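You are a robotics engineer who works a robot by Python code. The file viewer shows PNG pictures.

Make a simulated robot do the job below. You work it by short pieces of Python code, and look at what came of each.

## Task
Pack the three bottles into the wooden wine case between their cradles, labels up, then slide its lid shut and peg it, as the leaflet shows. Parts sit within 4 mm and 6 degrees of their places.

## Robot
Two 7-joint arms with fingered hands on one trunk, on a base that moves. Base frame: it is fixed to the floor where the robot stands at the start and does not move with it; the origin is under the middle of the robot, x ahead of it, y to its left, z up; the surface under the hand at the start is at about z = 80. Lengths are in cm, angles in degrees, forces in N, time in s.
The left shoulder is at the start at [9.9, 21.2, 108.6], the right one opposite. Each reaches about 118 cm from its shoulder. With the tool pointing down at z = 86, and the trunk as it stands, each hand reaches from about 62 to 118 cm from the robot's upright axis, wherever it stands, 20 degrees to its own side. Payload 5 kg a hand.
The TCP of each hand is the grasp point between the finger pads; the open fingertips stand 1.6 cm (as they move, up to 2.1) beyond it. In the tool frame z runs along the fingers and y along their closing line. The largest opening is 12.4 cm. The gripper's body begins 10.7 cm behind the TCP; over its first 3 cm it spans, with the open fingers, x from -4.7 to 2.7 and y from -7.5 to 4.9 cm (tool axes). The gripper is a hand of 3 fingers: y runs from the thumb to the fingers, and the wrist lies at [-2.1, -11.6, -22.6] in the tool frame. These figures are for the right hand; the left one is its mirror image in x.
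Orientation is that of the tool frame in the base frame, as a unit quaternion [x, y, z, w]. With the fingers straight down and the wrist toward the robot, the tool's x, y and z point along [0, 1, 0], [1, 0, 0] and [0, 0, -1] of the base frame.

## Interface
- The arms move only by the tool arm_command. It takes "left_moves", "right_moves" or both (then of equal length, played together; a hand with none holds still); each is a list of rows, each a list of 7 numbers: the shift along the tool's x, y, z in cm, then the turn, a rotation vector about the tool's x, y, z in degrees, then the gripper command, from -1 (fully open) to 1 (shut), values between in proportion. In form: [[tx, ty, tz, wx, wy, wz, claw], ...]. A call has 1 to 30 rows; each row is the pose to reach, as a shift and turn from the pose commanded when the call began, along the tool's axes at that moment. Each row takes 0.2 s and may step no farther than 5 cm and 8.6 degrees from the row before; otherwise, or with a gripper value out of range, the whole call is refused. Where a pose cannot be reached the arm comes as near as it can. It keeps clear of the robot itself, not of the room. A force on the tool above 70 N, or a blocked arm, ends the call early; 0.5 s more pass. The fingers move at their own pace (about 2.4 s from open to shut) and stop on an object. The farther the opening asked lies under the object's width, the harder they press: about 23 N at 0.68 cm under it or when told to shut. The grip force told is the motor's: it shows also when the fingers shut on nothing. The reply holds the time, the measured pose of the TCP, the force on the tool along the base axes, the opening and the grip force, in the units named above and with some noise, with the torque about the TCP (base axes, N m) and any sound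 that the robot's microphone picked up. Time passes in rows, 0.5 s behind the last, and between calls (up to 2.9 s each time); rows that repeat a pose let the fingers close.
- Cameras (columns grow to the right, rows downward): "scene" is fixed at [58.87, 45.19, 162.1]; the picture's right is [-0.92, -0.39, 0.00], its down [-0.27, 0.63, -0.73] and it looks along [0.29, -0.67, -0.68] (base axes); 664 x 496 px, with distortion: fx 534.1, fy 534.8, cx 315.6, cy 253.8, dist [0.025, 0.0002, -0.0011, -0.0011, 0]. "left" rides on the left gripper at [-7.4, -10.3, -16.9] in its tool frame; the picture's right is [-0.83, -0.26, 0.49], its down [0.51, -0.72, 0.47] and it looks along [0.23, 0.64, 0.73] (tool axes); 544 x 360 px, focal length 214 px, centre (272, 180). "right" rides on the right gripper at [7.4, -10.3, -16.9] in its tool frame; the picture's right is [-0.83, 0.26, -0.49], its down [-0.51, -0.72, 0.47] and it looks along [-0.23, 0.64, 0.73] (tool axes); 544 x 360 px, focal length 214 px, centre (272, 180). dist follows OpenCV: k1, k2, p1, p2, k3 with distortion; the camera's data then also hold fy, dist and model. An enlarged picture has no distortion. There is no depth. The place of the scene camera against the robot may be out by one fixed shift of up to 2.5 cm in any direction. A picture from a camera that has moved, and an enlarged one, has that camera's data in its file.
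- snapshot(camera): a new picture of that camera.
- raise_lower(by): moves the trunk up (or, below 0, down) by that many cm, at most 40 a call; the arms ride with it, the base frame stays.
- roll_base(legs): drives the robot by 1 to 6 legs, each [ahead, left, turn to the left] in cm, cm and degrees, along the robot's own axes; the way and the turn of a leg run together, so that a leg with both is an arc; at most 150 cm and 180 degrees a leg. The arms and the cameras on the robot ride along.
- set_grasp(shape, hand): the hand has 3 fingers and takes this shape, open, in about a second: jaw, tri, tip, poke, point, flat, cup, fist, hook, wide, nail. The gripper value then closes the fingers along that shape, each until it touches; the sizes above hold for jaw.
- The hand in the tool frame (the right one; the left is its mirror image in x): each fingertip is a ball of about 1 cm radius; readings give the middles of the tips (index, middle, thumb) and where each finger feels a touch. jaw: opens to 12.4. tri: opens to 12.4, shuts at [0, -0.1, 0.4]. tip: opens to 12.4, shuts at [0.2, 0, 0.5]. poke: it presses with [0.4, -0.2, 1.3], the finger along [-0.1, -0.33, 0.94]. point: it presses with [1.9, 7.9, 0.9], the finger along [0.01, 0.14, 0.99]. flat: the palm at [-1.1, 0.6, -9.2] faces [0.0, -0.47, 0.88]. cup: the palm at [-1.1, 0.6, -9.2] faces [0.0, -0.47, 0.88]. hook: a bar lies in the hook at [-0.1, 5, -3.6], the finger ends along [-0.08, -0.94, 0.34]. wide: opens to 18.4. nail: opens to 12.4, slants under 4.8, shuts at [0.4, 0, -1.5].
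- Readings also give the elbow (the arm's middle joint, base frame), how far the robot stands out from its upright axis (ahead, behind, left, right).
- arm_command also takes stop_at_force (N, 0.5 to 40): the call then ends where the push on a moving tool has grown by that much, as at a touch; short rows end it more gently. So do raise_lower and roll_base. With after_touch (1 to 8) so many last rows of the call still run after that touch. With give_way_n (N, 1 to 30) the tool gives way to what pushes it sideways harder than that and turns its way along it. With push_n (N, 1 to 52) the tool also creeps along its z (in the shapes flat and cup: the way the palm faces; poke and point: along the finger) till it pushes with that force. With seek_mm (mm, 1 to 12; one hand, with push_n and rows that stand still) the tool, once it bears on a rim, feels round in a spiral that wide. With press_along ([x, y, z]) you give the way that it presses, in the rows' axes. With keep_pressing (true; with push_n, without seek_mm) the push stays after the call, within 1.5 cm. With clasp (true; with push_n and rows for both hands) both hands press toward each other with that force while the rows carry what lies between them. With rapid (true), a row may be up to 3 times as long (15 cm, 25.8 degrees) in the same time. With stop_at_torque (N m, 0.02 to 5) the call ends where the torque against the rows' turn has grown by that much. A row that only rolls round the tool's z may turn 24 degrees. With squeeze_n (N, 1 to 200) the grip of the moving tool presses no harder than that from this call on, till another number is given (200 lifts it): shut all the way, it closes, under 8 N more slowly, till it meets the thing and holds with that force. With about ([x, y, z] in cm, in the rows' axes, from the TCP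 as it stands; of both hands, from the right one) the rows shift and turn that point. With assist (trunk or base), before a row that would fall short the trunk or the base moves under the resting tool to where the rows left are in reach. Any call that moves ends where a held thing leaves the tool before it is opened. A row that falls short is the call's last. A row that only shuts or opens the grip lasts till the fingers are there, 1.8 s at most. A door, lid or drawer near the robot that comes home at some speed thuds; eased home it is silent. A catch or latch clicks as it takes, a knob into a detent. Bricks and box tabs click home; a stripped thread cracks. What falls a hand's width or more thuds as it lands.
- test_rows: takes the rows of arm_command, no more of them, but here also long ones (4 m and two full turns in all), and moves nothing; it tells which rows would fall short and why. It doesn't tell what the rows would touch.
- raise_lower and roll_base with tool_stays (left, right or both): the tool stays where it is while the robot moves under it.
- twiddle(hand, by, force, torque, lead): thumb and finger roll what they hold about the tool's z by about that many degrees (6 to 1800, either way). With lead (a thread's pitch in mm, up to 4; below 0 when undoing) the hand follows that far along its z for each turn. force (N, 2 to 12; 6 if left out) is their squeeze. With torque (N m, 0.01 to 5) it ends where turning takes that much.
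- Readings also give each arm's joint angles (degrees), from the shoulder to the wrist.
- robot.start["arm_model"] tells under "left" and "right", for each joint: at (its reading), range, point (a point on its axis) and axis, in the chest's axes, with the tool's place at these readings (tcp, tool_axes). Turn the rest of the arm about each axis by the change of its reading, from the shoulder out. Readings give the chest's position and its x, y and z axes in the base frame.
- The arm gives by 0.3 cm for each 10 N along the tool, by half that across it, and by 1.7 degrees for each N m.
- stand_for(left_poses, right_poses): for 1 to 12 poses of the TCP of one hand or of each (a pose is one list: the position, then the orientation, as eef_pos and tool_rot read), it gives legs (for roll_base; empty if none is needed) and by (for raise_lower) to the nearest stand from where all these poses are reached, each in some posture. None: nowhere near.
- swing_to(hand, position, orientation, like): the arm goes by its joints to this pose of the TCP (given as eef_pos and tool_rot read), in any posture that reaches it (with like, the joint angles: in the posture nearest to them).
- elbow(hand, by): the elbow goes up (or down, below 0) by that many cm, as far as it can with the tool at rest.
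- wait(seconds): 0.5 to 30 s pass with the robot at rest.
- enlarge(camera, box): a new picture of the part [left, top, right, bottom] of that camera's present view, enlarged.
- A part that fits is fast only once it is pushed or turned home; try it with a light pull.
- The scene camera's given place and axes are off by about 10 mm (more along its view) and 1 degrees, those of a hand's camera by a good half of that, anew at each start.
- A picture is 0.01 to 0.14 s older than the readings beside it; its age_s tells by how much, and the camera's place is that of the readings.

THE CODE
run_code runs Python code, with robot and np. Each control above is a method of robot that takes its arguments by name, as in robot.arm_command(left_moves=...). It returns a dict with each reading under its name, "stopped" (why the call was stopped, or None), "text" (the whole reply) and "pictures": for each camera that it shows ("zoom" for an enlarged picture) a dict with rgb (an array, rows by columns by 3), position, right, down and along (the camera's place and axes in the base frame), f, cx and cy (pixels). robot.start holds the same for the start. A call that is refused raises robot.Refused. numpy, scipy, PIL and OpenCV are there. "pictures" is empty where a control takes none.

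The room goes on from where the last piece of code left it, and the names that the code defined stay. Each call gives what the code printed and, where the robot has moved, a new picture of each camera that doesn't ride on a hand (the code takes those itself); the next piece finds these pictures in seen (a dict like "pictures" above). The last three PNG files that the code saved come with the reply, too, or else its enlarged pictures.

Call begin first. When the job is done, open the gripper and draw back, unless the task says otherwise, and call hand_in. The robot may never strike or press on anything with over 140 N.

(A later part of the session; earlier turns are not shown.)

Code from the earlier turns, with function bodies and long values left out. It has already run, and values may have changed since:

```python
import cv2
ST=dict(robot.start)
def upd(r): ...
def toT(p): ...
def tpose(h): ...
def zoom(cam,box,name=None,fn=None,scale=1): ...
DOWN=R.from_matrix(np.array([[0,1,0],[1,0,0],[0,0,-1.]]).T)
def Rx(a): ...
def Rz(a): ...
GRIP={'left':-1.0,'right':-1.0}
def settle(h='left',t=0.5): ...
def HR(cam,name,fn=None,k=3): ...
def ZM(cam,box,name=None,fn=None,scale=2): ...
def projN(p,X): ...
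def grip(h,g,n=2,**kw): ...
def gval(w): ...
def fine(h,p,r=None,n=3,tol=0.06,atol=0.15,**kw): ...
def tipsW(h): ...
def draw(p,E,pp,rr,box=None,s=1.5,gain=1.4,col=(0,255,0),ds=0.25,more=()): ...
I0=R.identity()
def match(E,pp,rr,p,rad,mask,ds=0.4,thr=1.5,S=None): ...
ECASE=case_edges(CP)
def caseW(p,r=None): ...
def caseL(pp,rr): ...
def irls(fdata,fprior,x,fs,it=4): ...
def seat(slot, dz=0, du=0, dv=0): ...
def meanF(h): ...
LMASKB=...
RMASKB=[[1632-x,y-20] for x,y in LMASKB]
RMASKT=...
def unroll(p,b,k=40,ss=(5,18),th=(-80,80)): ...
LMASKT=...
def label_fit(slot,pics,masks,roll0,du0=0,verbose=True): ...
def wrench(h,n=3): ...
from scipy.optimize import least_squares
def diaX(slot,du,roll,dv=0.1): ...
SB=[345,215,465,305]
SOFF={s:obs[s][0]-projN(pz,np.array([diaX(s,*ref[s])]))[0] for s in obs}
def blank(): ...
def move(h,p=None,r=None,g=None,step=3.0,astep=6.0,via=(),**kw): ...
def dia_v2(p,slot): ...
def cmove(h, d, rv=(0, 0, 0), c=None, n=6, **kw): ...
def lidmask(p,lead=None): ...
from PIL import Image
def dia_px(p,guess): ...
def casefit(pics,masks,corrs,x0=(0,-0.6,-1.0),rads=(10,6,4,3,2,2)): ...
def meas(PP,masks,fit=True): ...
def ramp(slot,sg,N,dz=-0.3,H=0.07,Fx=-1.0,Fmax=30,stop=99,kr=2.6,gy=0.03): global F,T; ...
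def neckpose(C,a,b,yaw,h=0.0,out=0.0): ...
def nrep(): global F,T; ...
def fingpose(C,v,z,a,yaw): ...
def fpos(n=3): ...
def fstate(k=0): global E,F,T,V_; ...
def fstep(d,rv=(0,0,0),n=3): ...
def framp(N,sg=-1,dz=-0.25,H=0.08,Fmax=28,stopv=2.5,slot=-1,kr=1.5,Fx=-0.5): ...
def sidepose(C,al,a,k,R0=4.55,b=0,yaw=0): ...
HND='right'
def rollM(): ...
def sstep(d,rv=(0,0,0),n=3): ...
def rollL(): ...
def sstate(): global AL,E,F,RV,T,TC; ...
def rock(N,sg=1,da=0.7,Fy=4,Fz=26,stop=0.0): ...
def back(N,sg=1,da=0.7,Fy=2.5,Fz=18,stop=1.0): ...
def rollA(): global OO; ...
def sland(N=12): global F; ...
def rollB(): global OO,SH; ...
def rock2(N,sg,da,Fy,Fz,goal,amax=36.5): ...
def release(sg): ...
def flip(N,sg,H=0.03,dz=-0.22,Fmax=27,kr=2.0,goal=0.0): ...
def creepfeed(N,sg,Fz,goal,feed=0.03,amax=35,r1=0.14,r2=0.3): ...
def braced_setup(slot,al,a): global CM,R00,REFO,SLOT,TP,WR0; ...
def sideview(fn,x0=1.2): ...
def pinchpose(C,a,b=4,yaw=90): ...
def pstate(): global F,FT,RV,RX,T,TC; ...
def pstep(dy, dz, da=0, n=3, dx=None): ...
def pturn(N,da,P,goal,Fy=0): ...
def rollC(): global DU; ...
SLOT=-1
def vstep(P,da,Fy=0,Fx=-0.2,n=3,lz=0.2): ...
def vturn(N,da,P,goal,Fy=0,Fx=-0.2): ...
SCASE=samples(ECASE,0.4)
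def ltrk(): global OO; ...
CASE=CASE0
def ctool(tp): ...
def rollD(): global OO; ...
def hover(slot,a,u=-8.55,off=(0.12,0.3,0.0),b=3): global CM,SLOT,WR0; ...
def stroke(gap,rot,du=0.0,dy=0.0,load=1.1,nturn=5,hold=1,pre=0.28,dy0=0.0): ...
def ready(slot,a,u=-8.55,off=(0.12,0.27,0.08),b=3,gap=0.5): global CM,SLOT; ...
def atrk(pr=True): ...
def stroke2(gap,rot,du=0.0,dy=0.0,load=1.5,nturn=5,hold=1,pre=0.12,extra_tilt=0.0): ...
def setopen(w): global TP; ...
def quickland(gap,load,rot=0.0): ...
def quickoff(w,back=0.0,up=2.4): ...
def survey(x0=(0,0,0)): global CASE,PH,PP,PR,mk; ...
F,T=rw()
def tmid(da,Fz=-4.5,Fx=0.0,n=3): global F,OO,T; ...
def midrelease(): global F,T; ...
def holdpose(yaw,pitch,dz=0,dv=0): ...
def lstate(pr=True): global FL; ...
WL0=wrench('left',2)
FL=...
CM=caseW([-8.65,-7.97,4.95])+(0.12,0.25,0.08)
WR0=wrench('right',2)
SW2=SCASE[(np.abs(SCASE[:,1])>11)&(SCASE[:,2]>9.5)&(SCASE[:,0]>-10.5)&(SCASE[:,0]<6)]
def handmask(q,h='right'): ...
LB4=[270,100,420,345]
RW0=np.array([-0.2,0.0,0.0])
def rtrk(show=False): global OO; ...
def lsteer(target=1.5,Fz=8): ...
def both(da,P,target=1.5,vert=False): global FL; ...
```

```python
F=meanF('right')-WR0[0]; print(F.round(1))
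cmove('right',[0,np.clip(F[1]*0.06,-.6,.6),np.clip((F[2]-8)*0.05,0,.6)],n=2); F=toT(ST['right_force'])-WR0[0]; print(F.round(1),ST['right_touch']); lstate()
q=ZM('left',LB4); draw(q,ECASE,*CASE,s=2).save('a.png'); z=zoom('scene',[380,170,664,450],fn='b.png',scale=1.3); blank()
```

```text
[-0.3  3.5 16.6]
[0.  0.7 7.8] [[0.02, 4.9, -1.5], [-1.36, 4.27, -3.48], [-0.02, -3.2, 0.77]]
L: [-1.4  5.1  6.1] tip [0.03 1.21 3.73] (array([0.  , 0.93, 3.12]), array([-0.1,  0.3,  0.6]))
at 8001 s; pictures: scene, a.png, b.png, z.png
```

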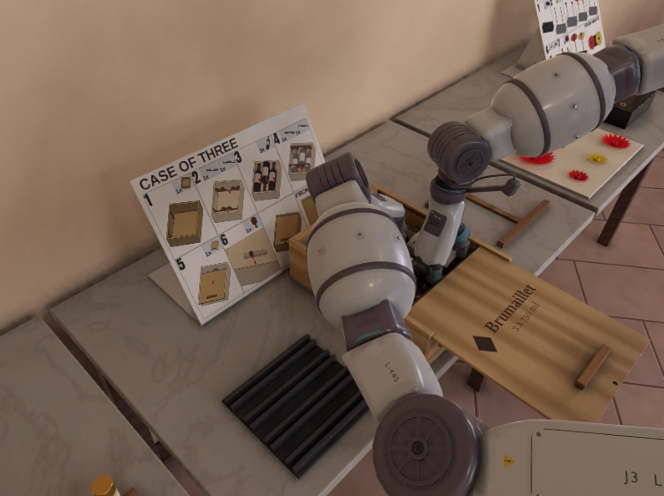

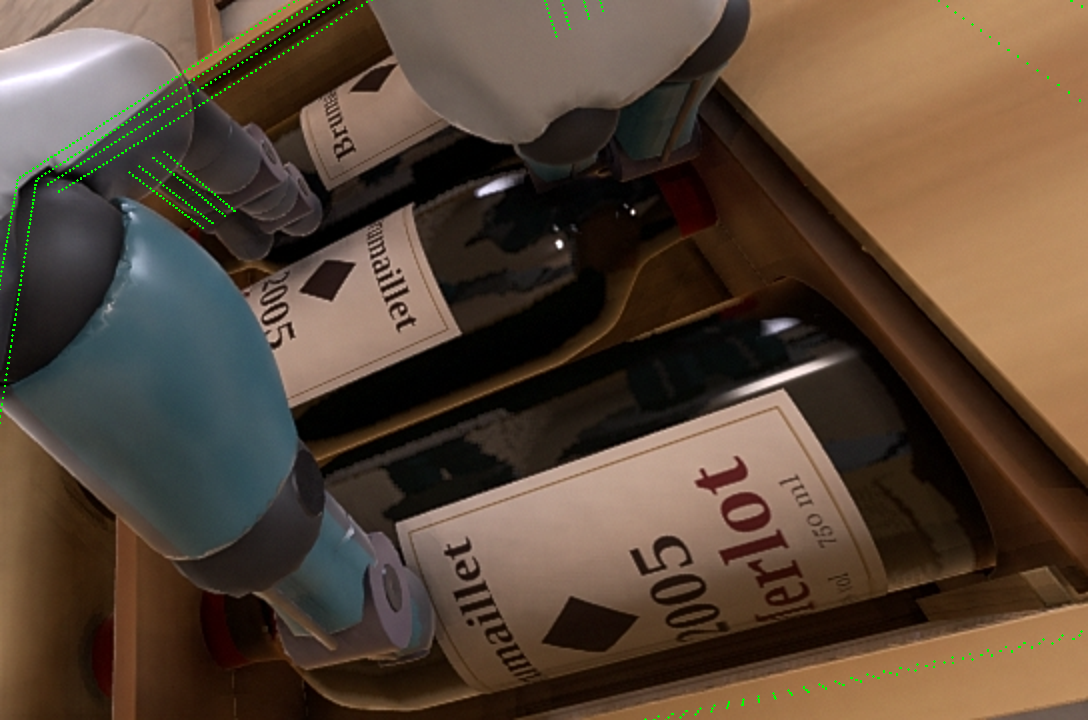

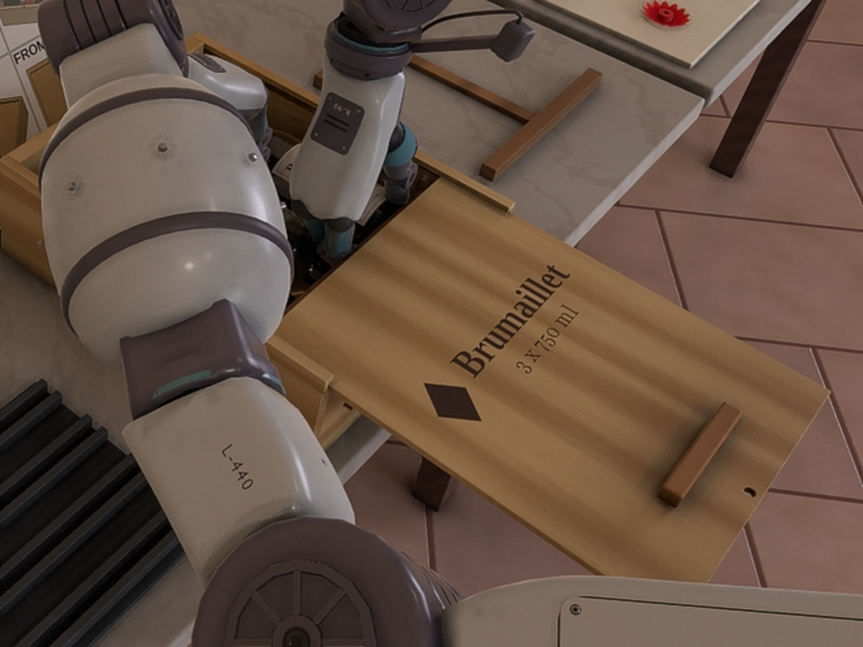

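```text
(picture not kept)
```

```python
RX=np.degrees(np.arcsin(tpose('right')[1].apply([0,0,1])[1]))
p0,r0=tpose('right'); GRIP['right']=gval(5.3)
cmove('right',Rx(RX).apply([0,0,2.0])+[0,0,0.8],(1.5,0,0),c=CM,n=4); print(ST['right_touch'],toT(ST['right_force']).round(1))
cmove('left',[0,0.35,1.2],n=3); print(ST['left_touch'],toT(ST['left_force']).round(1))
p0,r0=tpose('right'); move('right',p0+[0.3,0,7],r0,step=1.2,stop_at_force=4); move('right',[76,-22,101],Rz(90)*DOWN,stop_at_force=4)
p0,r0=tpose('left'); move('left',p0+[0,0,9],r0,step=1.5,stop_at_force=4); move('left',[86,10,101],Rz(-90)*DOWN,stop_at_force=5); move('right',[86,-18,101],Rz(90)*DOWN,stop_at_force=5); settle()
PH=HR('left','Lx'); PR=HR('right','Rx'); mk=[[LMASKB,LMASKT,lidmask(PH)],[RMASKB,RMASKT,lidmask(PR)]]
cs,PP=casefit([PH,PR],mk,[(-.15,-.23,.02),(-.14,-.26,.09)],x0=(0,-0.6,0.3)); CASE=cs; print(cs[0].round(2),cs[1].as_rotvec(degrees=True).round(2))
draw(PP[0],ECASE,*CASE,s=1.0).save('a.png'); draw(PP[1],ECASE,*CASE,s=1.0).save('b.png'); o=meas(PP,mk); blank()
```

```text
None [-0.3  0.3  0.1]
[None, None, [-0.1, -6.15, 1.11]] [-0.1  0.8  1.2]
[-0.02 -0.48  0.91 -0.02 -0.06 -0.04 -0.08  0.02  0.   -0.    0.02  0.07 -0.09 -0.05  0.04] [378, 402] med 0.15
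[79.67 -4.02 79.9 ] [0.   0.   0.35]
  dia 1 [None, None]
  dia 0 [[0.38, -10.62, 2.28], [0.35, -11.93, 2.28]]
  slot  0 du 0.33 | dv body 0.10 neck 0.19 | dz body -0.03 neck 0.04 | roll -13.1 [58, 82] med 0.16
  dia -1 [None, None]
at 8032 s; pictures: scene, a.png, b.png, z.png
```

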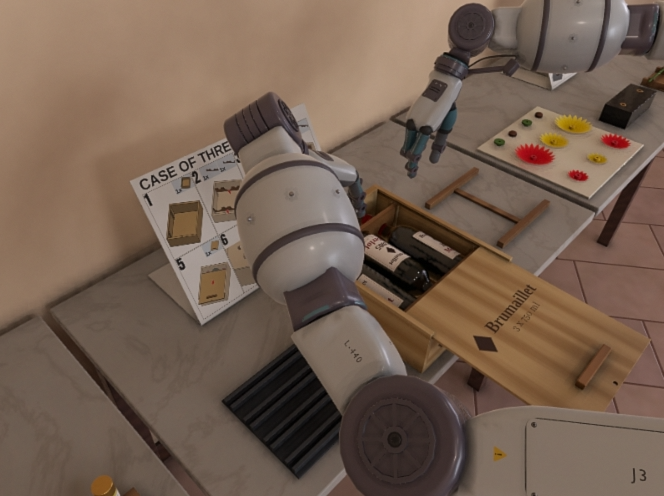

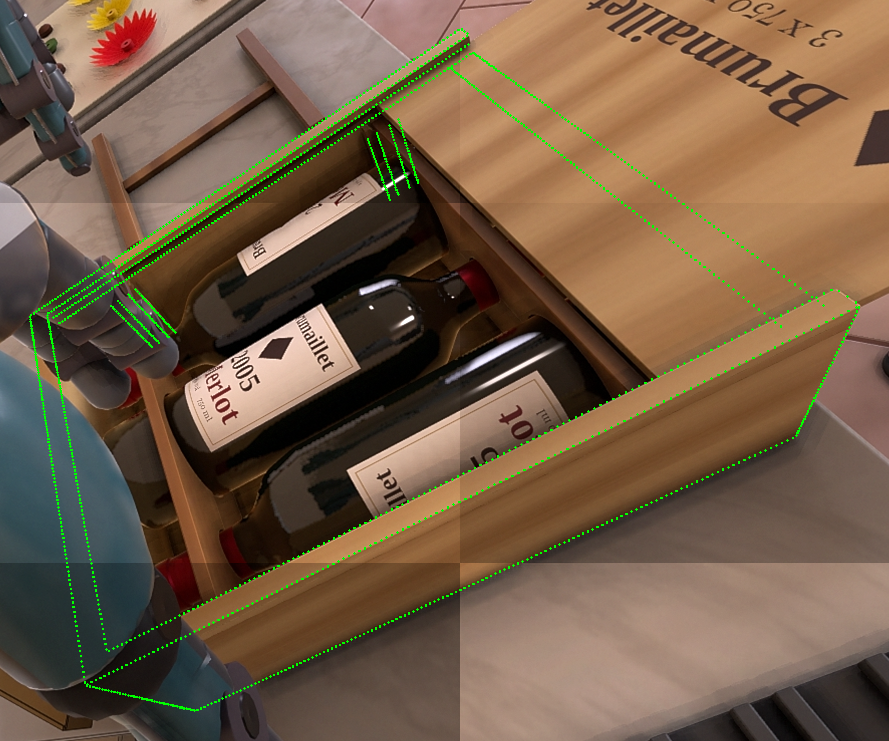

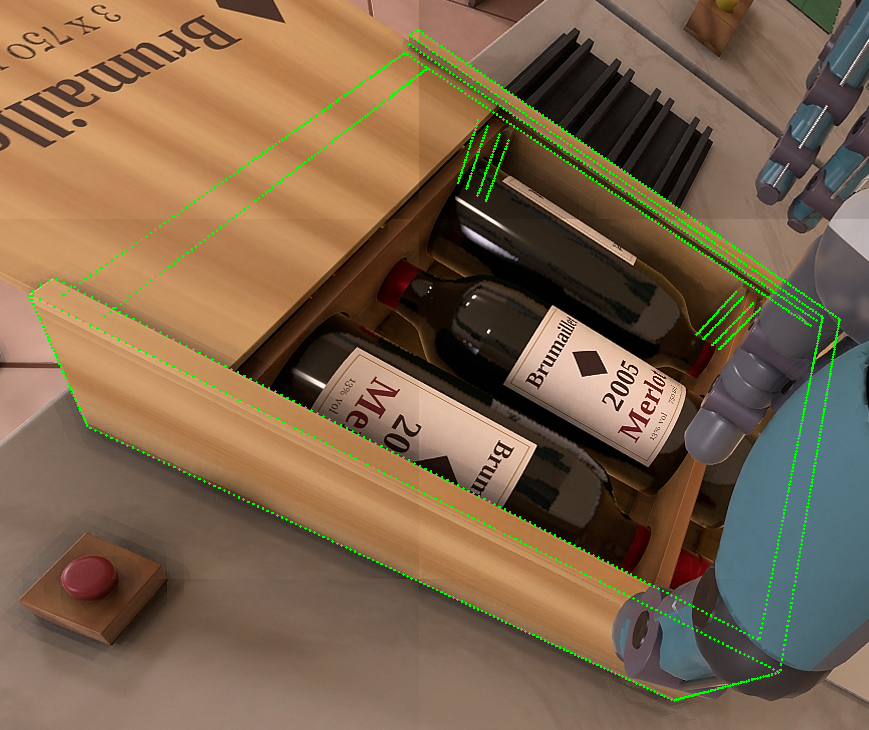

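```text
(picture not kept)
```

```python
for s,gs in ((1,(50,56,62)),(-1,(-50,-56,-62))):
    for g in gs:
        try: label_fit(s,PP,mk,g,0.0)
        except Exception as e: print(s,g,'ERR',str(e)[:60])
ims=[]
for s,p in ((1,PP[0]),(-1,PP[0]),(-1,PP[1])):
    im,S_,T_=unroll(p,seat(s),ss=(5,19),th=(-80,80)); ims.append(np.clip(im*1.4,0,255).astype('uint8'))
Image.fromarray(np.hstack(ims)).save('a.png'); print(ims[0].shape)
```

```text
slot  1 du 0.10 | dv body -0.13 neck 0.01 | dz body -0.00 neck -0.05 | roll 53.9 [19, 5] med 0.11
  slot  1 du 0.10 | dv body -0.15 neck 0.02 | dz body 0.12 neck 0.02 | roll 60.8 [30, 25] med 0.26
  slot  1 du 0.13 | dv body -0.12 neck -0.35 | dz body 0.11 neck 0.15 | roll 63.9 [31, 30] med 0.15
  slot -1 du 0.11 | dv body -0.12 neck -0.10 | dz body -0.13 neck -0.18 | roll -46.3 [36, 56] med 0.10
  slot -1 du 0.10 | dv body 0.04 neck 0.02 | dz body -0.13 neck -0.17 | roll -55.1 [29, 44] med 0.11
  slot -1 du 0.07 | dv body 0.14 neck -0.08 | dz body 0.03 neck -0.12 | roll -65.8 [10, 22] med 0.34
(560, 412, 3)
at 8032 s; pictures: a.png
```

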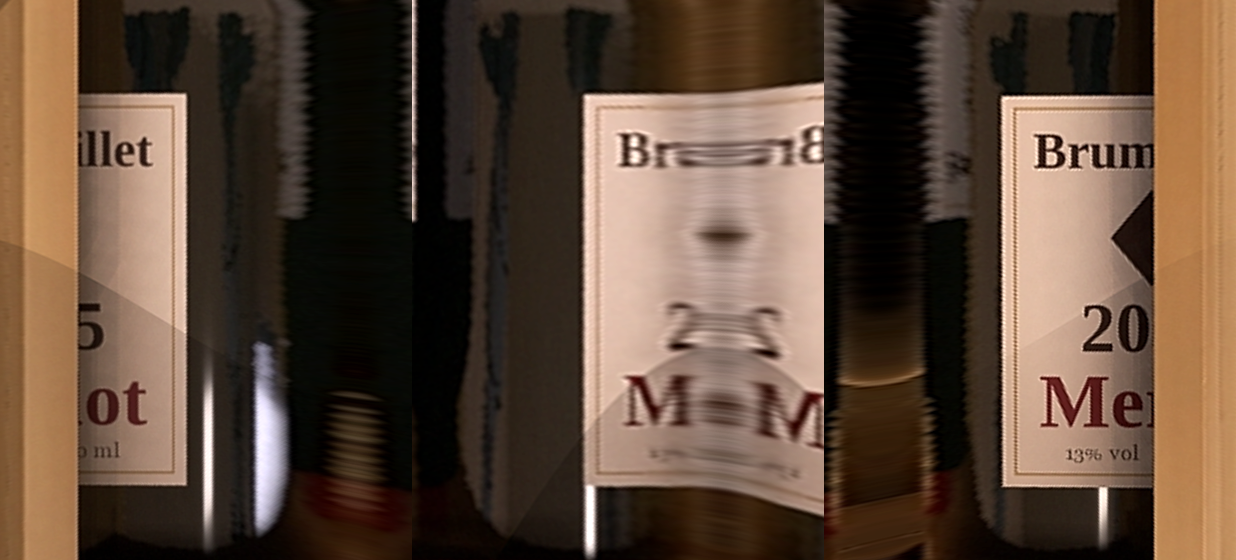

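```python
move('left',[84,38,106],Rz(-60)*DOWN,via=[([85,22,104],Rz(-80)*DOWN)],stop_at_force=5)
upd(robot.set_grasp(shape='jaw',hand='right')); GRIP['right']=-1; grip('right',-1,4,squeeze_n=200); upd(robot.wait(seconds=1.0)); TP=np.array(ST['right_fingertips'],float)
def edge(p,s):
    q=dict(p); q['cx']=p['cx']+SOFF[s][0]; q['cy']=p['cy']+SOFF[s][1]
    im,S_,T_=unroll(q,seat(s,dv=0.1),ss=(8.5,13.5),th=(-80,80)); g=np.median(np.log(im.astype('float32').mean(-1)+8),0); th=80-np.arange(len(g))*160/(len(g)-1)
    d=np.convolve(g,[1,1,1,1,1,0,-1,-1,-1,-1,-1],'same')*(-s); ok=(th>-36)&(th<25) if s>0 else (th>0)&(th<62)
    i=np.argmax(np.where(ok,d,-9)); return (th[i]+s*57.8) if d[i]>3 else np.nan
def rollE():
    global OO
    p=ZM('scene',SB); OO={}; txt=[]
    for s in (1,0,-1):
        o=dia_px(p,projN(p,np.array([diaX(s,0,GUESS[s])]))[0]+SOFF[s]) if abs(GUESS[s])<32 else None
        if o is not None:
            d=least_squares(lambda y:projN(p,np.array([diaX(s,y[0],y[1])]))[0]+SOFF[s]-o[0],[0,GUESS[s]]).x
            ex={1:1490+21*d[1],0:1290+24*d[1],-1:1140+21*d[1]}[s]
            if abs(o[1]/ex-1)<0.2 and abs(d[0]-0.3)<0.7: OO[s]=(d[0]-0.29,d[1]+2.0); txt.append('%s u%.2f %.1f'%('RML'[s+1],*OO[s]))
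        if s not in OO and s:
            e=edge(p,s)
            if e==e: OO[s]=(np.nan,e+2.0); txt.append('%s e%.1f'%('RML'[s+1],e+2.0))
        if s in OO: GUESS[s]=OO[s][1]-2
    print('[%s]'%' | '.join(txt),end=' '); return OO[SLOT][1] if SLOT in OO else np.nan
GUESS={1:64,0:-11,-1:-46}; SLOT=1; ROLL=rollE; KK=2; HND='right'
print(rollE())
CM=caseW([1.8,7.97,4.95])+[0.12,0.15,-0.08]
p,r=sidepose(CM,-20,-7,2,R0=4.55,yaw=90); print([caseL(p+r.apply(t),I0)[0].round(2) for t in TP])
move('right',p+[0,0,10],r,step=2,astep=6,stop_at_force=4); move('right',p+[0,0,1.2],r,step=1,stop_at_force=2); fine('right',p+[0,0,0.45],r); WR0=wrench('right',2)
sland()
```

```text
right opening 11.78 grip 0.1 tips [[0.94, 7.07, 0.47], [-1.6, 7.25, 0.53], [-0.01, -7.12, 0.17]] 
[L e66.6 | M u0.37 -11.5 | R e-43.5] 66.61265206812652
[array([ 1.05, 20.62,  7.12]), array([ 3.59, 20.77,  7.04]), array([1.91, 6.56, 9.15])]
[L e66.6 | M u0.36 -11.2 | R e-43.5] 8073 [ 0.2 -0.7  0.2] T 1 E [-1.77  4.3 ] al -22 rx -7.0 op 14.44  c(al -25 r 3.59 d[0.4 1. ]) ROLL 66.61
at 8074 s; pictures: scene, 12933_zoom.png, 12945_zoom.png
```

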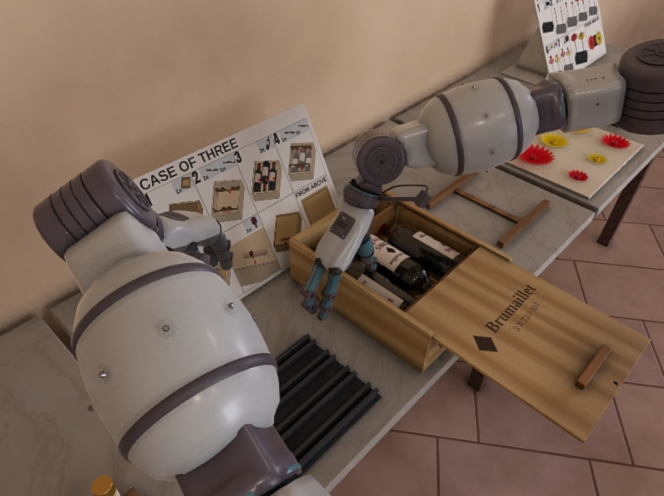

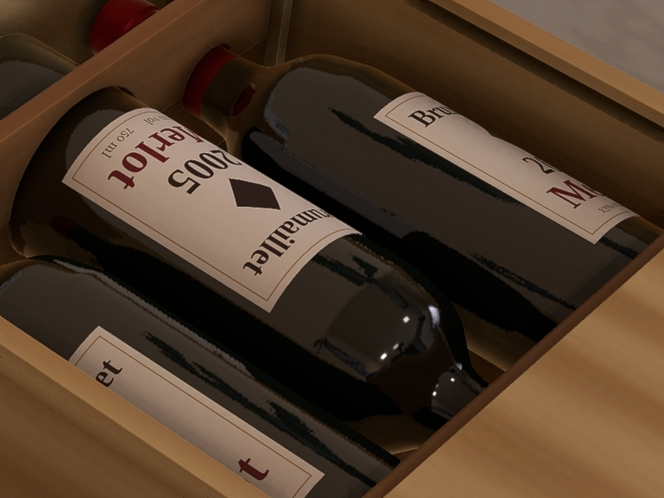

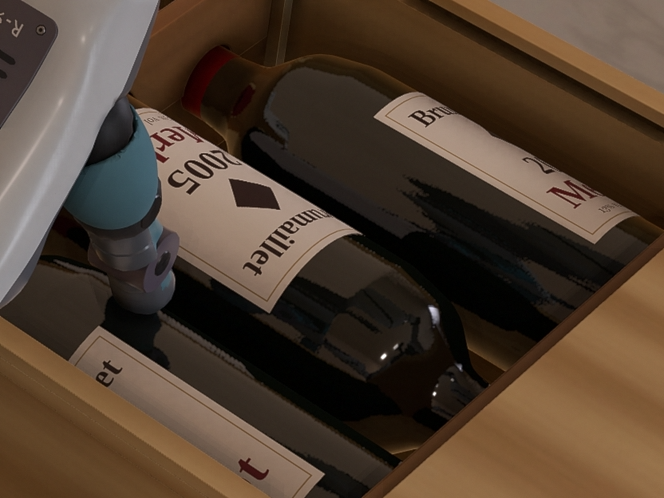

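```python
def push(N,sg,goal,Fz=23,amax=44,Fx=0.0):
    # sg=+1: thumb on the -V shoulder, roll falls
    for i in range(N):
        dz=np.clip((F[2]-Fz)*0.055,-.4,.05); a=abs(AL); H=np.tan(np.radians(max(a-33,-2)))
        dy=np.clip((F[1]+sg*H*F[2])*0.055,-.25,.25) if F[2]<Fz-3 or a>33 else -sg*0.09
        sstep([np.clip((F[0]-Fx)*0.04,-.1,.1),dy,dz],(-sg*dz*1.7,0,0),n=2)
        if not sg*RV>sg*goal or abs(AL)>amax: break
def lift(sg):
    d=F[2]*0.06; cmove('right',[np.clip(F[0]*0.06,-.3,.3),F[1]*0.06-sg*0.1,d],(-sg*d*1.7,0,0),c=tipsW('right')[2],n=2); cmove('right',[0,-sg*0.25,1.4],n=2); upd(robot.wait(seconds=0.8)); ROLL(); print()
push(14,1,12); lift(1); blank()
```

```text
[L e67.8 | M u0.36 -11.0 | R e-43.5] 8078 [ 0.  -2.3  3.4] T 0 E [-1.87  4.16] al -24 rx -6.6 op 14.35  c(al -28 r 3.72 d[0.2 0.8]) ROLL 67.78
[L e67.0 | M u0.36 -10.8 | R e-43.5] 8081 [ 0.  -1.   4.9] T -10 E [-1.55  3.9 ] al -22 rx -6.3 op 14.14  c(al -24 r 3.57 d[0.2 0.6]) ROLL 67.00
[L e60.4 | M u0.35 -10.3 | R e-43.1] 8084 [-0.1 -2.   8.2] T -4 E [-1.81  3.57] al -27 rx -5.9 op 14.39  c(al -29 r 3.39 d[0.2 0.6]) ROLL 60.38
[L e60.0 | M u0.36 -10.3 | R e-43.1] 8087 [ 0.1 -1.1 12. ] T -19 E [-1.89  3.59] al -28 rx -5.7 op 14.29  c(al -28 r 3.49 d[0.3 0.5]) ROLL 59.99
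[L e59.6 | M u0.36 -10.3 | R e-43.1] 8089 [-0.6 -0.5 18.4] T -34 E [-2.11  3.43] al -32 rx -5.6 op 14.36  c(al -32 r 3.59 d[0.2 0.4]) ROLL 59.61
[L e55.7 | M u0.35 -10.2 | R e-42.8] 8092 [-0.2 -2.9 17.6] T -30 E [-2.32  3.27] al -35 rx -5.2 op 14.38  c(al -37 r 3.57 d[0.2 0.4]) ROLL 55.71
[L e54.9 | M u0.36 -10.1 | R e-42.8] 8094 [-1.1 -2.6 20.4] T -38 E [-2.37  3.16] al -37 rx -4.9 op 14.37  c(al -38 r 3.61 d[0.2 0.3]) ROLL 54.93
[L e54.2 | M u0.36 -10.1 | R e-42.8] 8097 [-1.5 -1.5 21.6] T -42 E [-2.31  3.16] al -36 rx -5.1 op 14.37  c(al -37 r 3.60 d[0.2 0.3]) ROLL 54.16
[L e54.2 | M u0.35 -10.1 | R e-42.8] 8099 [-0.4 -3.  21.7] T -40 E [-2.33  3.15] al -36 rx -5.2 op 14.37  c(al -36 r 3.58 d[0.2 0.2]) ROLL 54.16
[L e43.3 | M u0.35 -9.8 | R e-42.8] 8102 [ 0.8 -5.5 17. ] T -30 E [-2.81  2.55] al -48 rx -4.5 op 14.59  c(al -49 r 3.41 d[0.3 0.3]) ROLL 43.25
[L e43.3 | M u0.36 -10.3 | R e-42.8]
at 8107 s; pictures: scene, z.png
```

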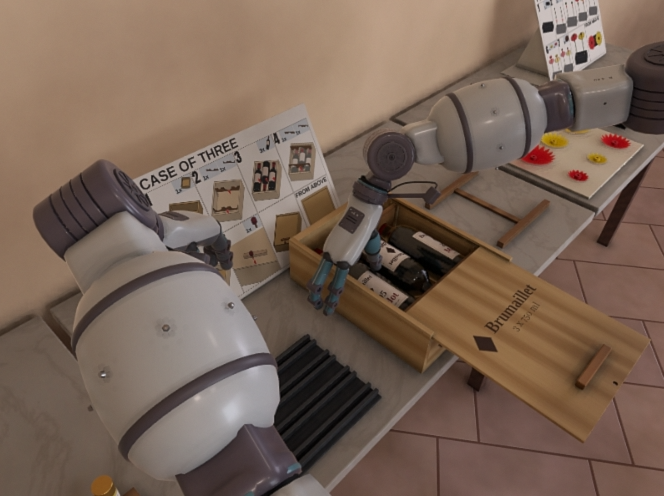

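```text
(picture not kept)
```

```python
def reland(sg,al=20,a=7,yaw=None):
    global WR0
    yaw=yaw or 90*sg
    p,r=sidepose(CM,-sg*al,-sg*a,2,R0=4.55,yaw=yaw); p0,r0=tpose('right')
    move('right',p+[0,0,0.9],r,via=[(p0+[0,0,max(0,p[2]+0.6-p0[2])],r0)],step=0.8,astep=3,stop_at_force=3); fine('right',p+[0,0,0.3],r,n=2); WR0=wrench('right',2); sland()
reland(1,18); push(14,1,12); lift(1); blank()
```

```text
[L e43.6 | M u0.36 -10.0 | R e-42.8] 8118 [ 0.6 -0.5 -0.1] T -1 E [-1.88  4.43] al -23 rx -6.9 op 14.50  c(al -16 r 3.90 d[0.8 0.6]) ROLL 43.64
[L e44.8 | M u0.35 -9.8 | R e-42.8] 8120 [ 0.2 -3.   2. ] T 8 E [-1.74  4.16] al -23 rx -6.3 op 14.35  c(al -19 r 3.66 d[0.6 0.6]) ROLL 44.81
[L e44.4 | M u0.36 -9.8 | R e-42.8] 8123 [-0.3 -2.8  6.9] T -0 E [-1.79  4.22] al -23 rx -6.3 op 14.28  c(al -21 r 3.66 d[0.6 0.7]) ROLL 44.42
[L e44.4 | M u0.36 -9.8 | R e-42.8] 8126 [-0.5 -1.1 10.5] T -13 E [-1.83  3.91] al -25 rx -6.0 op 14.28  c(al -21 r 3.49 d[0.7 0.6]) ROLL 44.42
[L e44.0 | M u0.35 -9.8 | R e-42.8] 8128 [-0.2 -1.8 15.1] T -10 E [-1.91  3.89] al -26 rx -5.8 op 14.19  c(al -23 r 3.48 d[0.6 0.6]) ROLL 44.03
[L e44.0 | M u0.35 -9.7 | R e-42.8] 8131 [-1.1 -1.4 18.8] T -27 E [-2.    3.77] al -28 rx -5.5 op 14.26  c(al -26 r 3.49 d[0.5 0.6]) ROLL 44.03
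[L e43.3 | M u0.35 -9.8 | R e-42.8] 8133 [-0.5 -4.7 20.4] T -13 E [-2.25  3.6 ] al -32 rx -5.1 op 14.21  c(al -32 r 3.48 d[0.5 0.6]) ROLL 43.25
[L e42.5 | M u0.35 -9.6 | R e-42.8] 8136 [ 1.8 -2.8 18.9] T -33 E [-2.56  3.38] al -37 rx -4.9 op 14.49  c(al -36 r 3.50 d[0.5 0.5]) ROLL 42.48
[L e34.7 | M u0.34 -9.2 | R e-42.4] 8139 [ 0.  -6.6 15.2] T -21 E [-2.74  2.95] al -43 rx -4.3 op 14.52  c(al -40 r 3.34 d[0.6 0.4]) ROLL 34.69
[L e33.9 | M u0.35 -9.2 | R e-42.4] 8142 [-1.8 -5.  19.4] T -38 E [-2.86  2.97] al -44 rx -3.9 op 14.41  c(al -44 r 3.41 d[0.5 0.5]) ROLL 33.91
[L e33.1 | M u0.34 -9.2 | R e-42.4] 8145 [-0.2 -4.7 18.3] T -35 E [-2.98  2.75] al -47 rx -3.6 op 14.64  c(al -48 r 3.41 d[0.5 0.4]) ROLL 33.13
[L e33.1 | M u0.35 -9.6 | R e-42.4]
at 8150 s; pictures: scene, z.png
```

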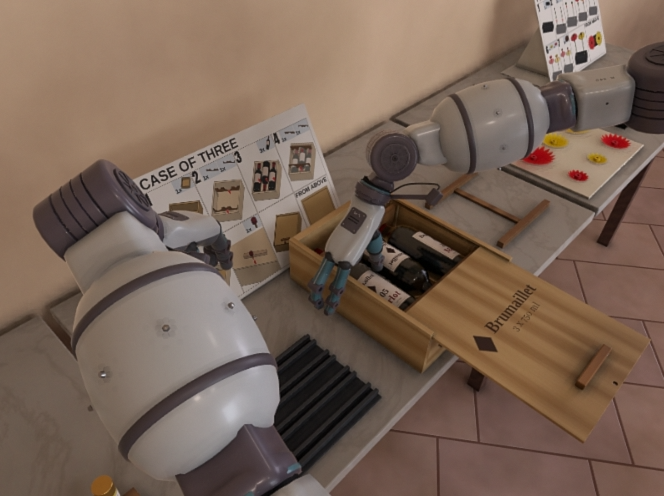

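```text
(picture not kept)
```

```python
reland(1,15); push(14,1,12); lift(1); blank()
```

```text
[L e33.5 | M u0.35 -9.3 | R e-42.4] 8160 [ 0.3 -0.1  1.7] T 0 E [-1.1   4.62] al -13 rx -7.0 op 14.11  c(al -17 r 3.93 d[0.  0.9]) ROLL 33.52
[L e33.5 | M u0.34 -9.3 | R e-42.4] 8162 [0.2 0.2 5.6] T -5 E [-1.    4.43] al -13 rx -7.0 op 14.11  c(al -16 r 3.75 d[0.1 0.8]) ROLL 33.52
[L e33.1 | M u0.34 -9.3 | R e-42.4] 8165 [-0.8  0.4 10. ] T -10 E [-1.01  4.51] al -13 rx -6.7 op 14.20  c(al -15 r 3.81 d[0.1 0.8]) ROLL 33.13
[L e33.1 | M u0.34 -9.3 | R e-42.4] 8168 [-0.4  0.6 15.8] T -20 E [-1.22  4.37] al -16 rx -6.4 op 14.34  c(al -17 r 3.78 d[0.2 0.7]) ROLL 33.13
[L e33.1 | M u0.34 -9.3 | R e-42.4] 8171 [-0.4 -0.2 19.9] T -22 E [-1.17  4.51] al -14 rx -6.4 op 14.36  c(al -17 r 3.83 d[0.2 0.8]) ROLL 33.13
[L e33.1 | M u0.34 -9.3 | R e-42.4] 8173 [-0.1  0.3 21.3] T -24 E [-1.27  4.38] al -16 rx -6.6 op 14.36  c(al -17 r 3.76 d[0.3 0.8]) ROLL 33.13
[L e33.1 | M u0.34 -9.3 | R e-42.4] 8176 [ 0.8 -0.1 23. ] T -25 E [-1.22  4.43] al -15 rx -6.1 op 14.36  c(al -14 r 3.80 d[0.4 0.7]) ROLL 33.13
[L e32.4 | M u0.34 -9.3 | R e-42.4] 8179 [ 0.2  1.8 23.2] T -32 E [-1.13  4.41] al -14 rx -6.1 op 14.21  c(al -18 r 3.85 d[0.  0.8]) ROLL 32.35
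[L e30.0 | M u0.34 -9.4 | R e-42.4] 8181 [ 0.7  2.7 23.1] T -39 E [-1.39  4.41] al -17 rx -6.1 op 14.30  c(al -16 r 3.93 d[0.3 0.6]) ROLL 30.02
[L e29.6 | M u0.34 -9.4 | R e-42.4] 8184 [ 1.6  2.9 22.7] T -39 E [-1.43  4.41] al -18 rx -6.0 op 14.30  c(al -17 r 3.91 d[0.4 0.6]) ROLL 29.63
[L e28.1 | M u0.34 -9.4 | R e-42.4] 8186 [ 1.2  2.8 24.2] T -42 E [-1.4   4.39] al -18 rx -6.3 op 14.14  c(al -20 r 3.85 d[0.2 0.8]) ROLL 28.07
[L e26.5 | M u0.34 -9.4 | R e-42.4] 8189 [ 0.1  3.  22.8] T -42 E [-1.51  4.32] al -19 rx -6.0 op 14.17  c(al -19 r 3.92 d[0.3 0.6]) ROLL 26.52
[L e25.0 | M u0.34 -9.4 | R e-42.4] 8191 [ 0.3  3.4 22.7] T -41 E [-1.66  4.31] al -21 rx -5.9 op 14.17  c(al -21 r 3.93 d[0.3 0.6]) ROLL 24.96
[L e24.6 | M u0.34 -9.4 | R e-42.4] 8194 [ 0.2  4.1 23.9] T -48 E [-1.71  4.31] al -22 rx -6.2 op 14.17  c(al -22 r 4.01 d[0.2 0.6]) ROLL 24.57
[L e28.5 | M u0.35 -8.6 | R e-42.0] 8197 [-2.1 -4.8  7.7] T -1 E [-2.3   3.27] al -35 rx -4.5 op 14.33  c(al -30 r 3.77 d[ 0.4 -0. ]) ROLL 28.46
[L e28.9 | M u0.35 -8.8 | R e-42.0]
at 8202 s; pictures: scene, z.png
```

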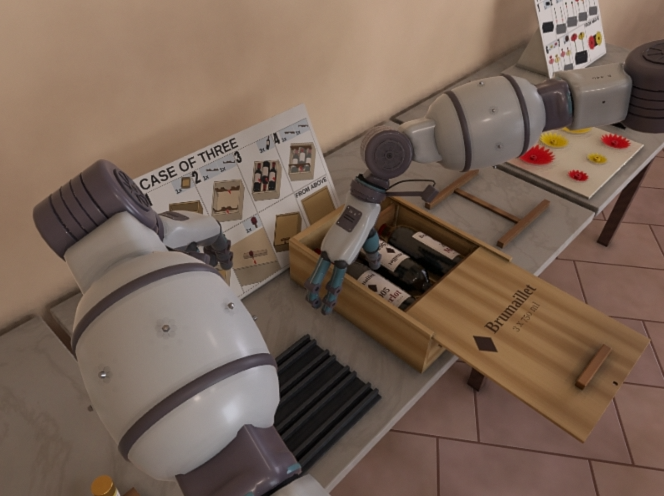

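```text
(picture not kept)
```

```python
reland(1,22); push(13,1,12); lift(1); blank()
```

```text
[L e29.2 | M u0.35 -8.5 | R e-42.0] 8210 [ 0.4 -0.2  1.2] T 4 E [-1.82  4.33] al -23 rx -7.2 op 14.33  c(al -22 r 3.66 d[0.6 0.9]) ROLL 29.24
[L e29.2 | M u0.34 -8.4 | R e-41.6] 8213 [-0.4 -1.1  6.4] T -3 E [-1.72  4.26] al -22 rx -7.1 op 14.12  c(al -24 r 3.80 d[0.2 0.8]) ROLL 29.24
[L e27.7 | M u0.35 -8.3 | R e-41.6] 8216 [-1.  -0.9 10.3] T -15 E [-1.82  4.18] al -24 rx -6.5 op 14.31  c(al -25 r 3.79 d[0.3 0.7]) ROLL 27.68
[L e79.1 | M u0.34 -8.1 | R e-41.6] 8219 [ 0.6 -1.9 11. ] T -19 E [-1.86  3.84] al -26 rx -6.0 op 14.15  c(al -29 r 3.74 d[0.1 0.5]) ROLL 79.07
[L e75.2 | M u0.34 -8.0 | R e-41.6] 8222 [ 0.3 -2.4 14.2] T -22 E [-2.1   3.64] al -30 rx -5.8 op 14.19  c(al -31 r 3.77 d[0.2 0.4]) ROLL 75.18
[L e72.5 | M u0.34 -7.8 | R e-41.6] 8224 [-0.3 -2.6 16.4] T -25 E [-2.35  3.35] al -35 rx -5.3 op 14.37  c(al -36 r 3.63 d[0.3 0.4]) ROLL 72.45
[L e65.8 | M u0.35 -7.8 | R e-41.6] 8227 [ 0.  -4.2 17.1] T -30 E [-2.77  3.21] al -41 rx -5.0 op 14.48  c(al -43 r 3.86 d[0.2 0.4]) ROLL 65.83
[L e65.1 | M u0.35 -7.7 | R e-41.2] 8230 [ 0.1 -5.2 20.4] T -38 E [-2.82  3.32] al -40 rx -4.6 op 14.49  c(al -42 r 3.92 d[0.2 0.4]) ROLL 65.06
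[L e50.3 | M u0.33 -6.6 | R e-40.8] 8233 [ 0.2 -7.  11.8] T -18 E [-3.07  2.44] al -52 rx -3.6 op 14.47  c(al -55 r 3.51 d[0.2 0.4]) ROLL 50.26
[L e50.7 | M u0.34 -6.8 | R e-40.8]
at 8238 s; pictures: scene, z.png
```

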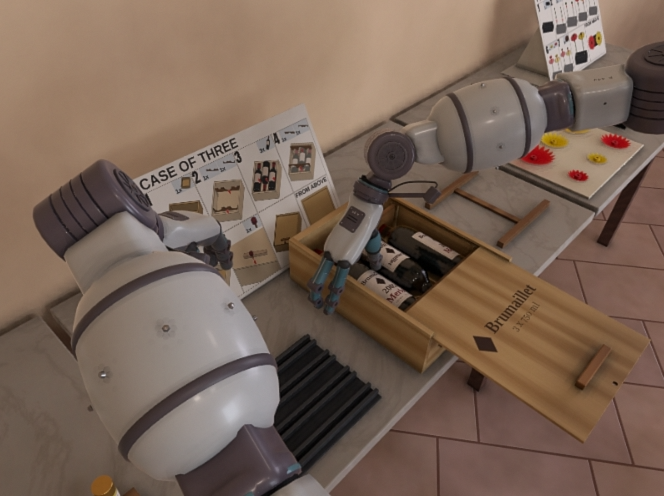

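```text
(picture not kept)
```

```python
p0,r0=tpose('right'); move('right',p0+[0,0.5,10],r0,step=2,stop_at_force=4)
GUESS[1]=-6; rollE(); print(); z=ZM('scene',[320,180,480,320])
```

```text
[L u0.00 -6.5 | M u0.34 -6.8 | R e3.2]
at 8246 s; pictures: scene, 13118_zoom.png, 13119_zoom.png
```

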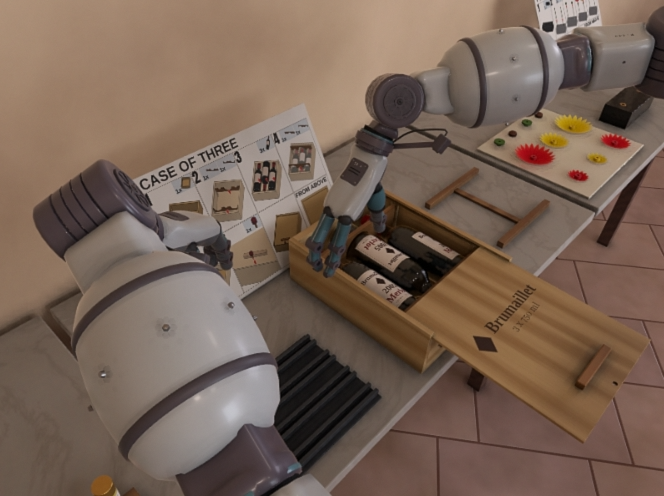

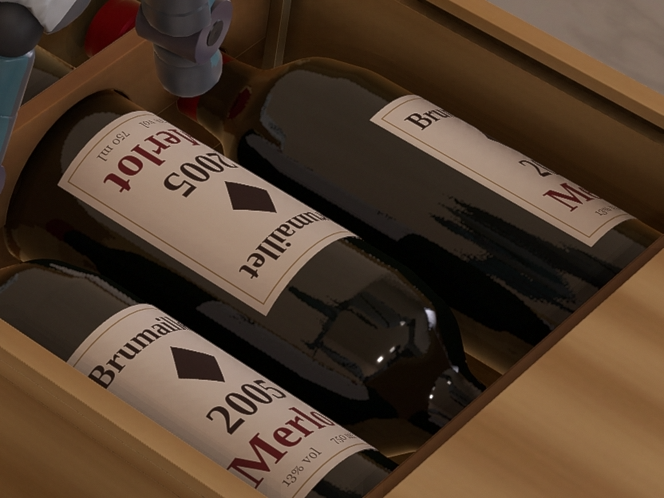

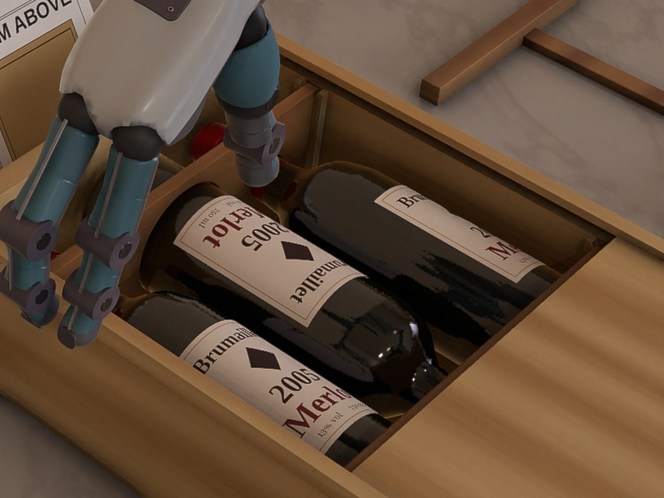

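```python
CASE=(CASE[0]+[0,0.2,0],CASE[1])
def edge(p,s):
    q=dict(p); q['cx']=p['cx']+SOFF[s][0]; q['cy']=p['cy']+SOFF[s][1]
    im,S_,T_=unroll(q,seat(s,dv=0.1),ss=(8.5,11.5),th=(-80,80)); g=np.median(np.log(im.astype('float32').mean(-1)+8),0); th=80-np.arange(len(g))*160/(len(g)-1)
    d=np.convolve(g,[1,1,1,1,1,0,-1,-1,-1,-1,-1],'same')*(-s); ok=np.abs(th+s*57.8-GUESS[s]+s*6)<14
    i=np.argmax(np.where(ok,d,-9)); return (th[i]+s*57.8) if d[i]>3 else np.nan
GUESS={1:-11,0:-11,-1:-46}; SLOT=-1
move('right',[81,-14,105],Rz(-90)*DOWN,via=[([80,-8,104],Rz(90)*DOWN),([80,-16,104],Rz(45)*DOWN),([80,-16,104],Rz(0)*DOWN),([80,-16,104],Rz(-45)*DOWN)],astep=8,stop_at_force=5)
rollE(); TP=np.array(ST['right_fingertips'],float)
CM=caseW([1.8,-7.97,4.95])+[0.2,0.15,0.17]
p,r=sidepose(CM,22,7,2,R0=4.55,yaw=-90); print([caseL(p+r.apply(t),I0)[0].round(2) for t in TP])
move('right',p+[0,0,10],r,step=2,astep=6,stop_at_force=4); move('right',p+[0,0,1.2],r,step=1,stop_at_force=2); fine('right',p+[0,0,0.4],r); WR0=wrench('right',2)
sland(); push(13,-1,-3,Fx=-0.3); lift(-1); blank()
```

```text
[L u0.02 -10.2 | M u0.37 -10.9 | R e-43.1] [array([  2.83, -20.21,   7.35]), array([  0.28, -20.37,   7.26]), array([ 2.01, -6.12,  9.34])]
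[L u0.02 -10.1 | M u0.37 -10.7 | R e-43.1] 8284 [ 0.1 -0.1  0.5] T 0 E [1.83 4.04] al 24 rx 6.9 op 14.32  c(al 26 r 3.52 d[0.4 0.8]) ROLL -43.15
[L u0.02 -10.1 | M u0.37 -10.8 | R e-43.9] 8287 [ 0.7 -0.   2.6] T -3 E [1.96 4.03] al 26 rx 6.9 op 14.48  c(al 29 r 3.50 d[0.4 0.9]) ROLL -43.93
[L u0.02 -10.2 | M u0.37 -10.9 | R e-43.5] 8290 [-0.1  3.1  8. ] T 0 E [1.95 3.81] al 27 rx 6.7 op 14.31  c(al 30 r 3.50 d[0.3 0.8]) ROLL -43.54
[L u0.02 -10.1 | M u0.37 -10.8 | R e-41.6] 8292 [-2.6  1.1 11.9] T 18 E [2.16 3.73] al 30 rx 6.5 op 14.31  c(al 31 r 3.52 d[0.4 0.7]) ROLL -41.59
[L u0.02 -10.1 | M u0.37 -10.8 | R e-40.0] 8295 [-2.1  0.8 16.8] T 28 E [2.29 3.64] al 32 rx 6.3 op 14.34  c(al 35 r 3.48 d[0.4 0.8]) ROLL -40.03
[L u0.02 -10.2 | M u0.37 -11.0 | R e-33.4] 8298 [-0.2  4.  16.3] T 23 E [2.38 3.24] al 36 rx 5.9 op 14.36  c(al 38 r 3.40 d[0.4 0.5]) ROLL -33.42
[L u0.02 -10.2 | M u0.37 -11.0 | R e-31.9] 8301 [ 0.6  5.  19.7] T 34 E [2.73 3.26] al 40 rx 5.8 op 14.46  c(al 40 r 3.42 d[0.6 0.6]) ROLL -31.86
[L u0.02 -10.2 | M u0.37 -11.0 | R e-31.5] 8304 [ 0.   2.2 21.4] T 44 E [2.73 3.32] al 39 rx 5.8 op 14.44  c(al 44 r 3.40 d[0.5 0.8]) ROLL -31.47
[L u0.02 -10.2 | M u0.37 -11.0 | R e-31.1] 8306 [ 0.   2.8 23.1] T 44 E [2.75 3.28] al 40 rx 5.5 op 14.44  c(al 43 r 3.39 d[0.5 0.8]) ROLL -31.08
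[L u0.02 -10.2 | M u0.37 -11.0 | R e-31.1] 8309 [-0.2  3.2 23.1] T 44 E [2.75 3.28] al 40 rx 5.5 op 14.44  c(al 44 r 3.38 d[0.5 0.8]) ROLL -31.08
[L u0.02 -10.2 | M u0.37 -11.1 | R e-30.7] 8312 [-1.   3.6 22.7] T 41 E [2.77 3.27] al 40 rx 5.5 op 14.44  c(al 44 r 3.43 d[0.5 0.8]) ROLL -30.69
[L u0.02 -10.2 | M u0.37 -11.1 | R e-30.3] 8314 [-0.1  3.  23. ] T 42 E [2.77 3.29] al 40 rx 5.5 op 14.44  c(al 42 r 3.29 d[0.6 0.8]) ROLL -30.30
[L u0.02 -10.2 | M u0.37 -11.1 | R e-30.3] 8316 [-0.1  3.7 22.7] T 43 E [2.78 3.29] al 40 rx 5.5 op 14.44  c(al 42 r 3.36 d[0.6 0.8]) ROLL -30.30
[L u0.02 -10.2 | M u0.37 -11.1 | R e-30.3] 8319 [-0.5  4.1 22.6] T 42 E [2.79 3.28] al 40 rx 5.5 op 14.44  c(al 43 r 3.28 d[0.6 0.8]) ROLL -30.30
[L u0.02 -10.2 | M u0.37 -11.3 | R e-30.7]
at 8323 s; pictures: scene, z.png
```

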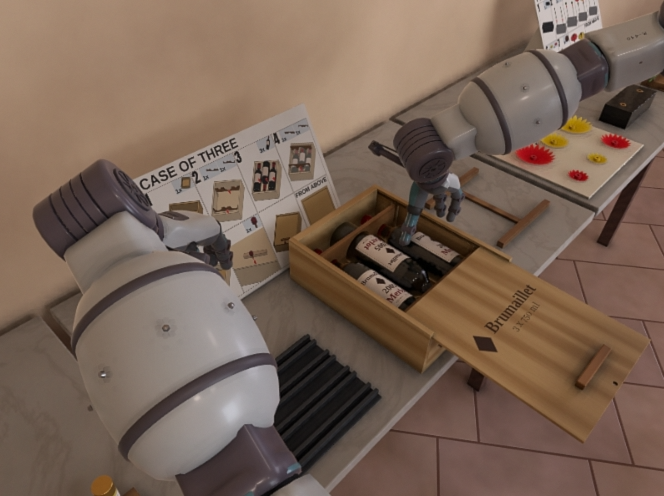

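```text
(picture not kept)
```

```python
reland(-1,20); push(14,-1,-3,Fx=-0.3,amax=46); lift(-1); blank()
```

```text
[L u0.02 -10.0 | M u0.37 -11.0 | R e-31.1] 8331 [0.4 0.1 0.5] T -4 E [1.69 4.04] al 23 rx 6.8 op 14.49  c(al 19 r 3.40 d[0.7 0.7]) ROLL -31.08
[L u0.02 -10.0 | M u0.37 -11.0 | R e-31.1] 8332 [-0.1  0.2  1.9] T -13 E [2.   4.17] al 26 rx 6.5 op 14.81  c(al 23 r 3.20 d[0.9 1.1]) ROLL -31.08
[L u0.01 -9.9 | M u0.37 -11.1 | R e-31.1] 8334 [-0.1  0.2  2.4] T -9 E [2.12 3.74] al 30 rx 6.1 op 15.02  c(al 25 r 3.10 d[0.9 0.8]) ROLL -31.08
[L u0.01 -9.9 | M u0.37 -11.1 | R e-31.1] 8336 [-0.8  0.9  4.3] T -10 E [2.28 3.63] al 32 rx 5.6 op 15.18  c(al 34 r 3.28 d[0.5 0.8]) ROLL -31.08
[L u0.01 -10.0 | M u0.37 -11.1 | R e-31.1] 8338 [0.8 0.5 3.3] T 4 E [2.61 3.41] al 37 rx 4.9 op 15.40  c(al 39 r 3.35 d[0.5 0.8]) ROLL -31.08
[L u0.02 -10.4 | M u0.38 -11.6 | R e-33.0] 8340 [-2.8 10.1 12.7] T 9 E [2.62 3.17] al 40 rx 5.5 op 14.71  c(al 42 r 3.37 d[0.4 0.6]) ROLL -33.03
[L u0.02 -10.3 | M u0.38 -11.7 | R e-31.5] 8342 [-1.5  9.7 16.9] T 16 E [2.61 3.06] al 41 rx 5.1 op 14.72  c(al 43 r 3.41 d[0.3 0.5]) ROLL -31.47
[L u0.02 -10.3 | M u0.38 -11.7 | R e-31.1] 8345 [ 0.5  6.5 20.5] T 34 E [2.78 3.11] al 42 rx 5.3 op 14.64  c(al 45 r 3.48 d[0.4 0.6]) ROLL -31.08
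[L u0.02 -10.4 | M u0.38 -11.9 | R e-29.5] 8348 [ 1.6  7.9 21.3] T 36 E [2.92 2.88] al 45 rx 4.8 op 14.64  c(al 49 r 3.44 d[0.4 0.6]) ROLL -29.52
[L u0.02 -10.4 | M u0.38 -11.8 | R e-28.4] 8350 [ 1.5  6.2 22.2] T 46 E [3.06 2.88] al 47 rx 5.0 op 14.63  c(al 49 r 3.44 d[0.5 0.6]) ROLL -28.35
[L u0.02 -10.3 | M u0.38 -11.9 | R e-28.7]
at 8356 s; pictures: scene, z.png
```

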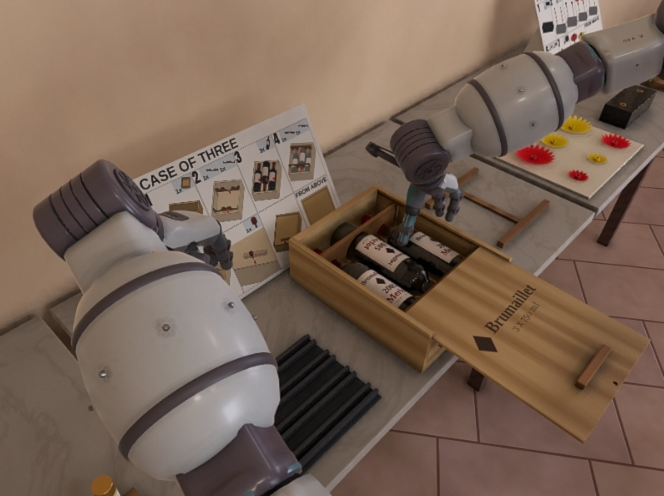

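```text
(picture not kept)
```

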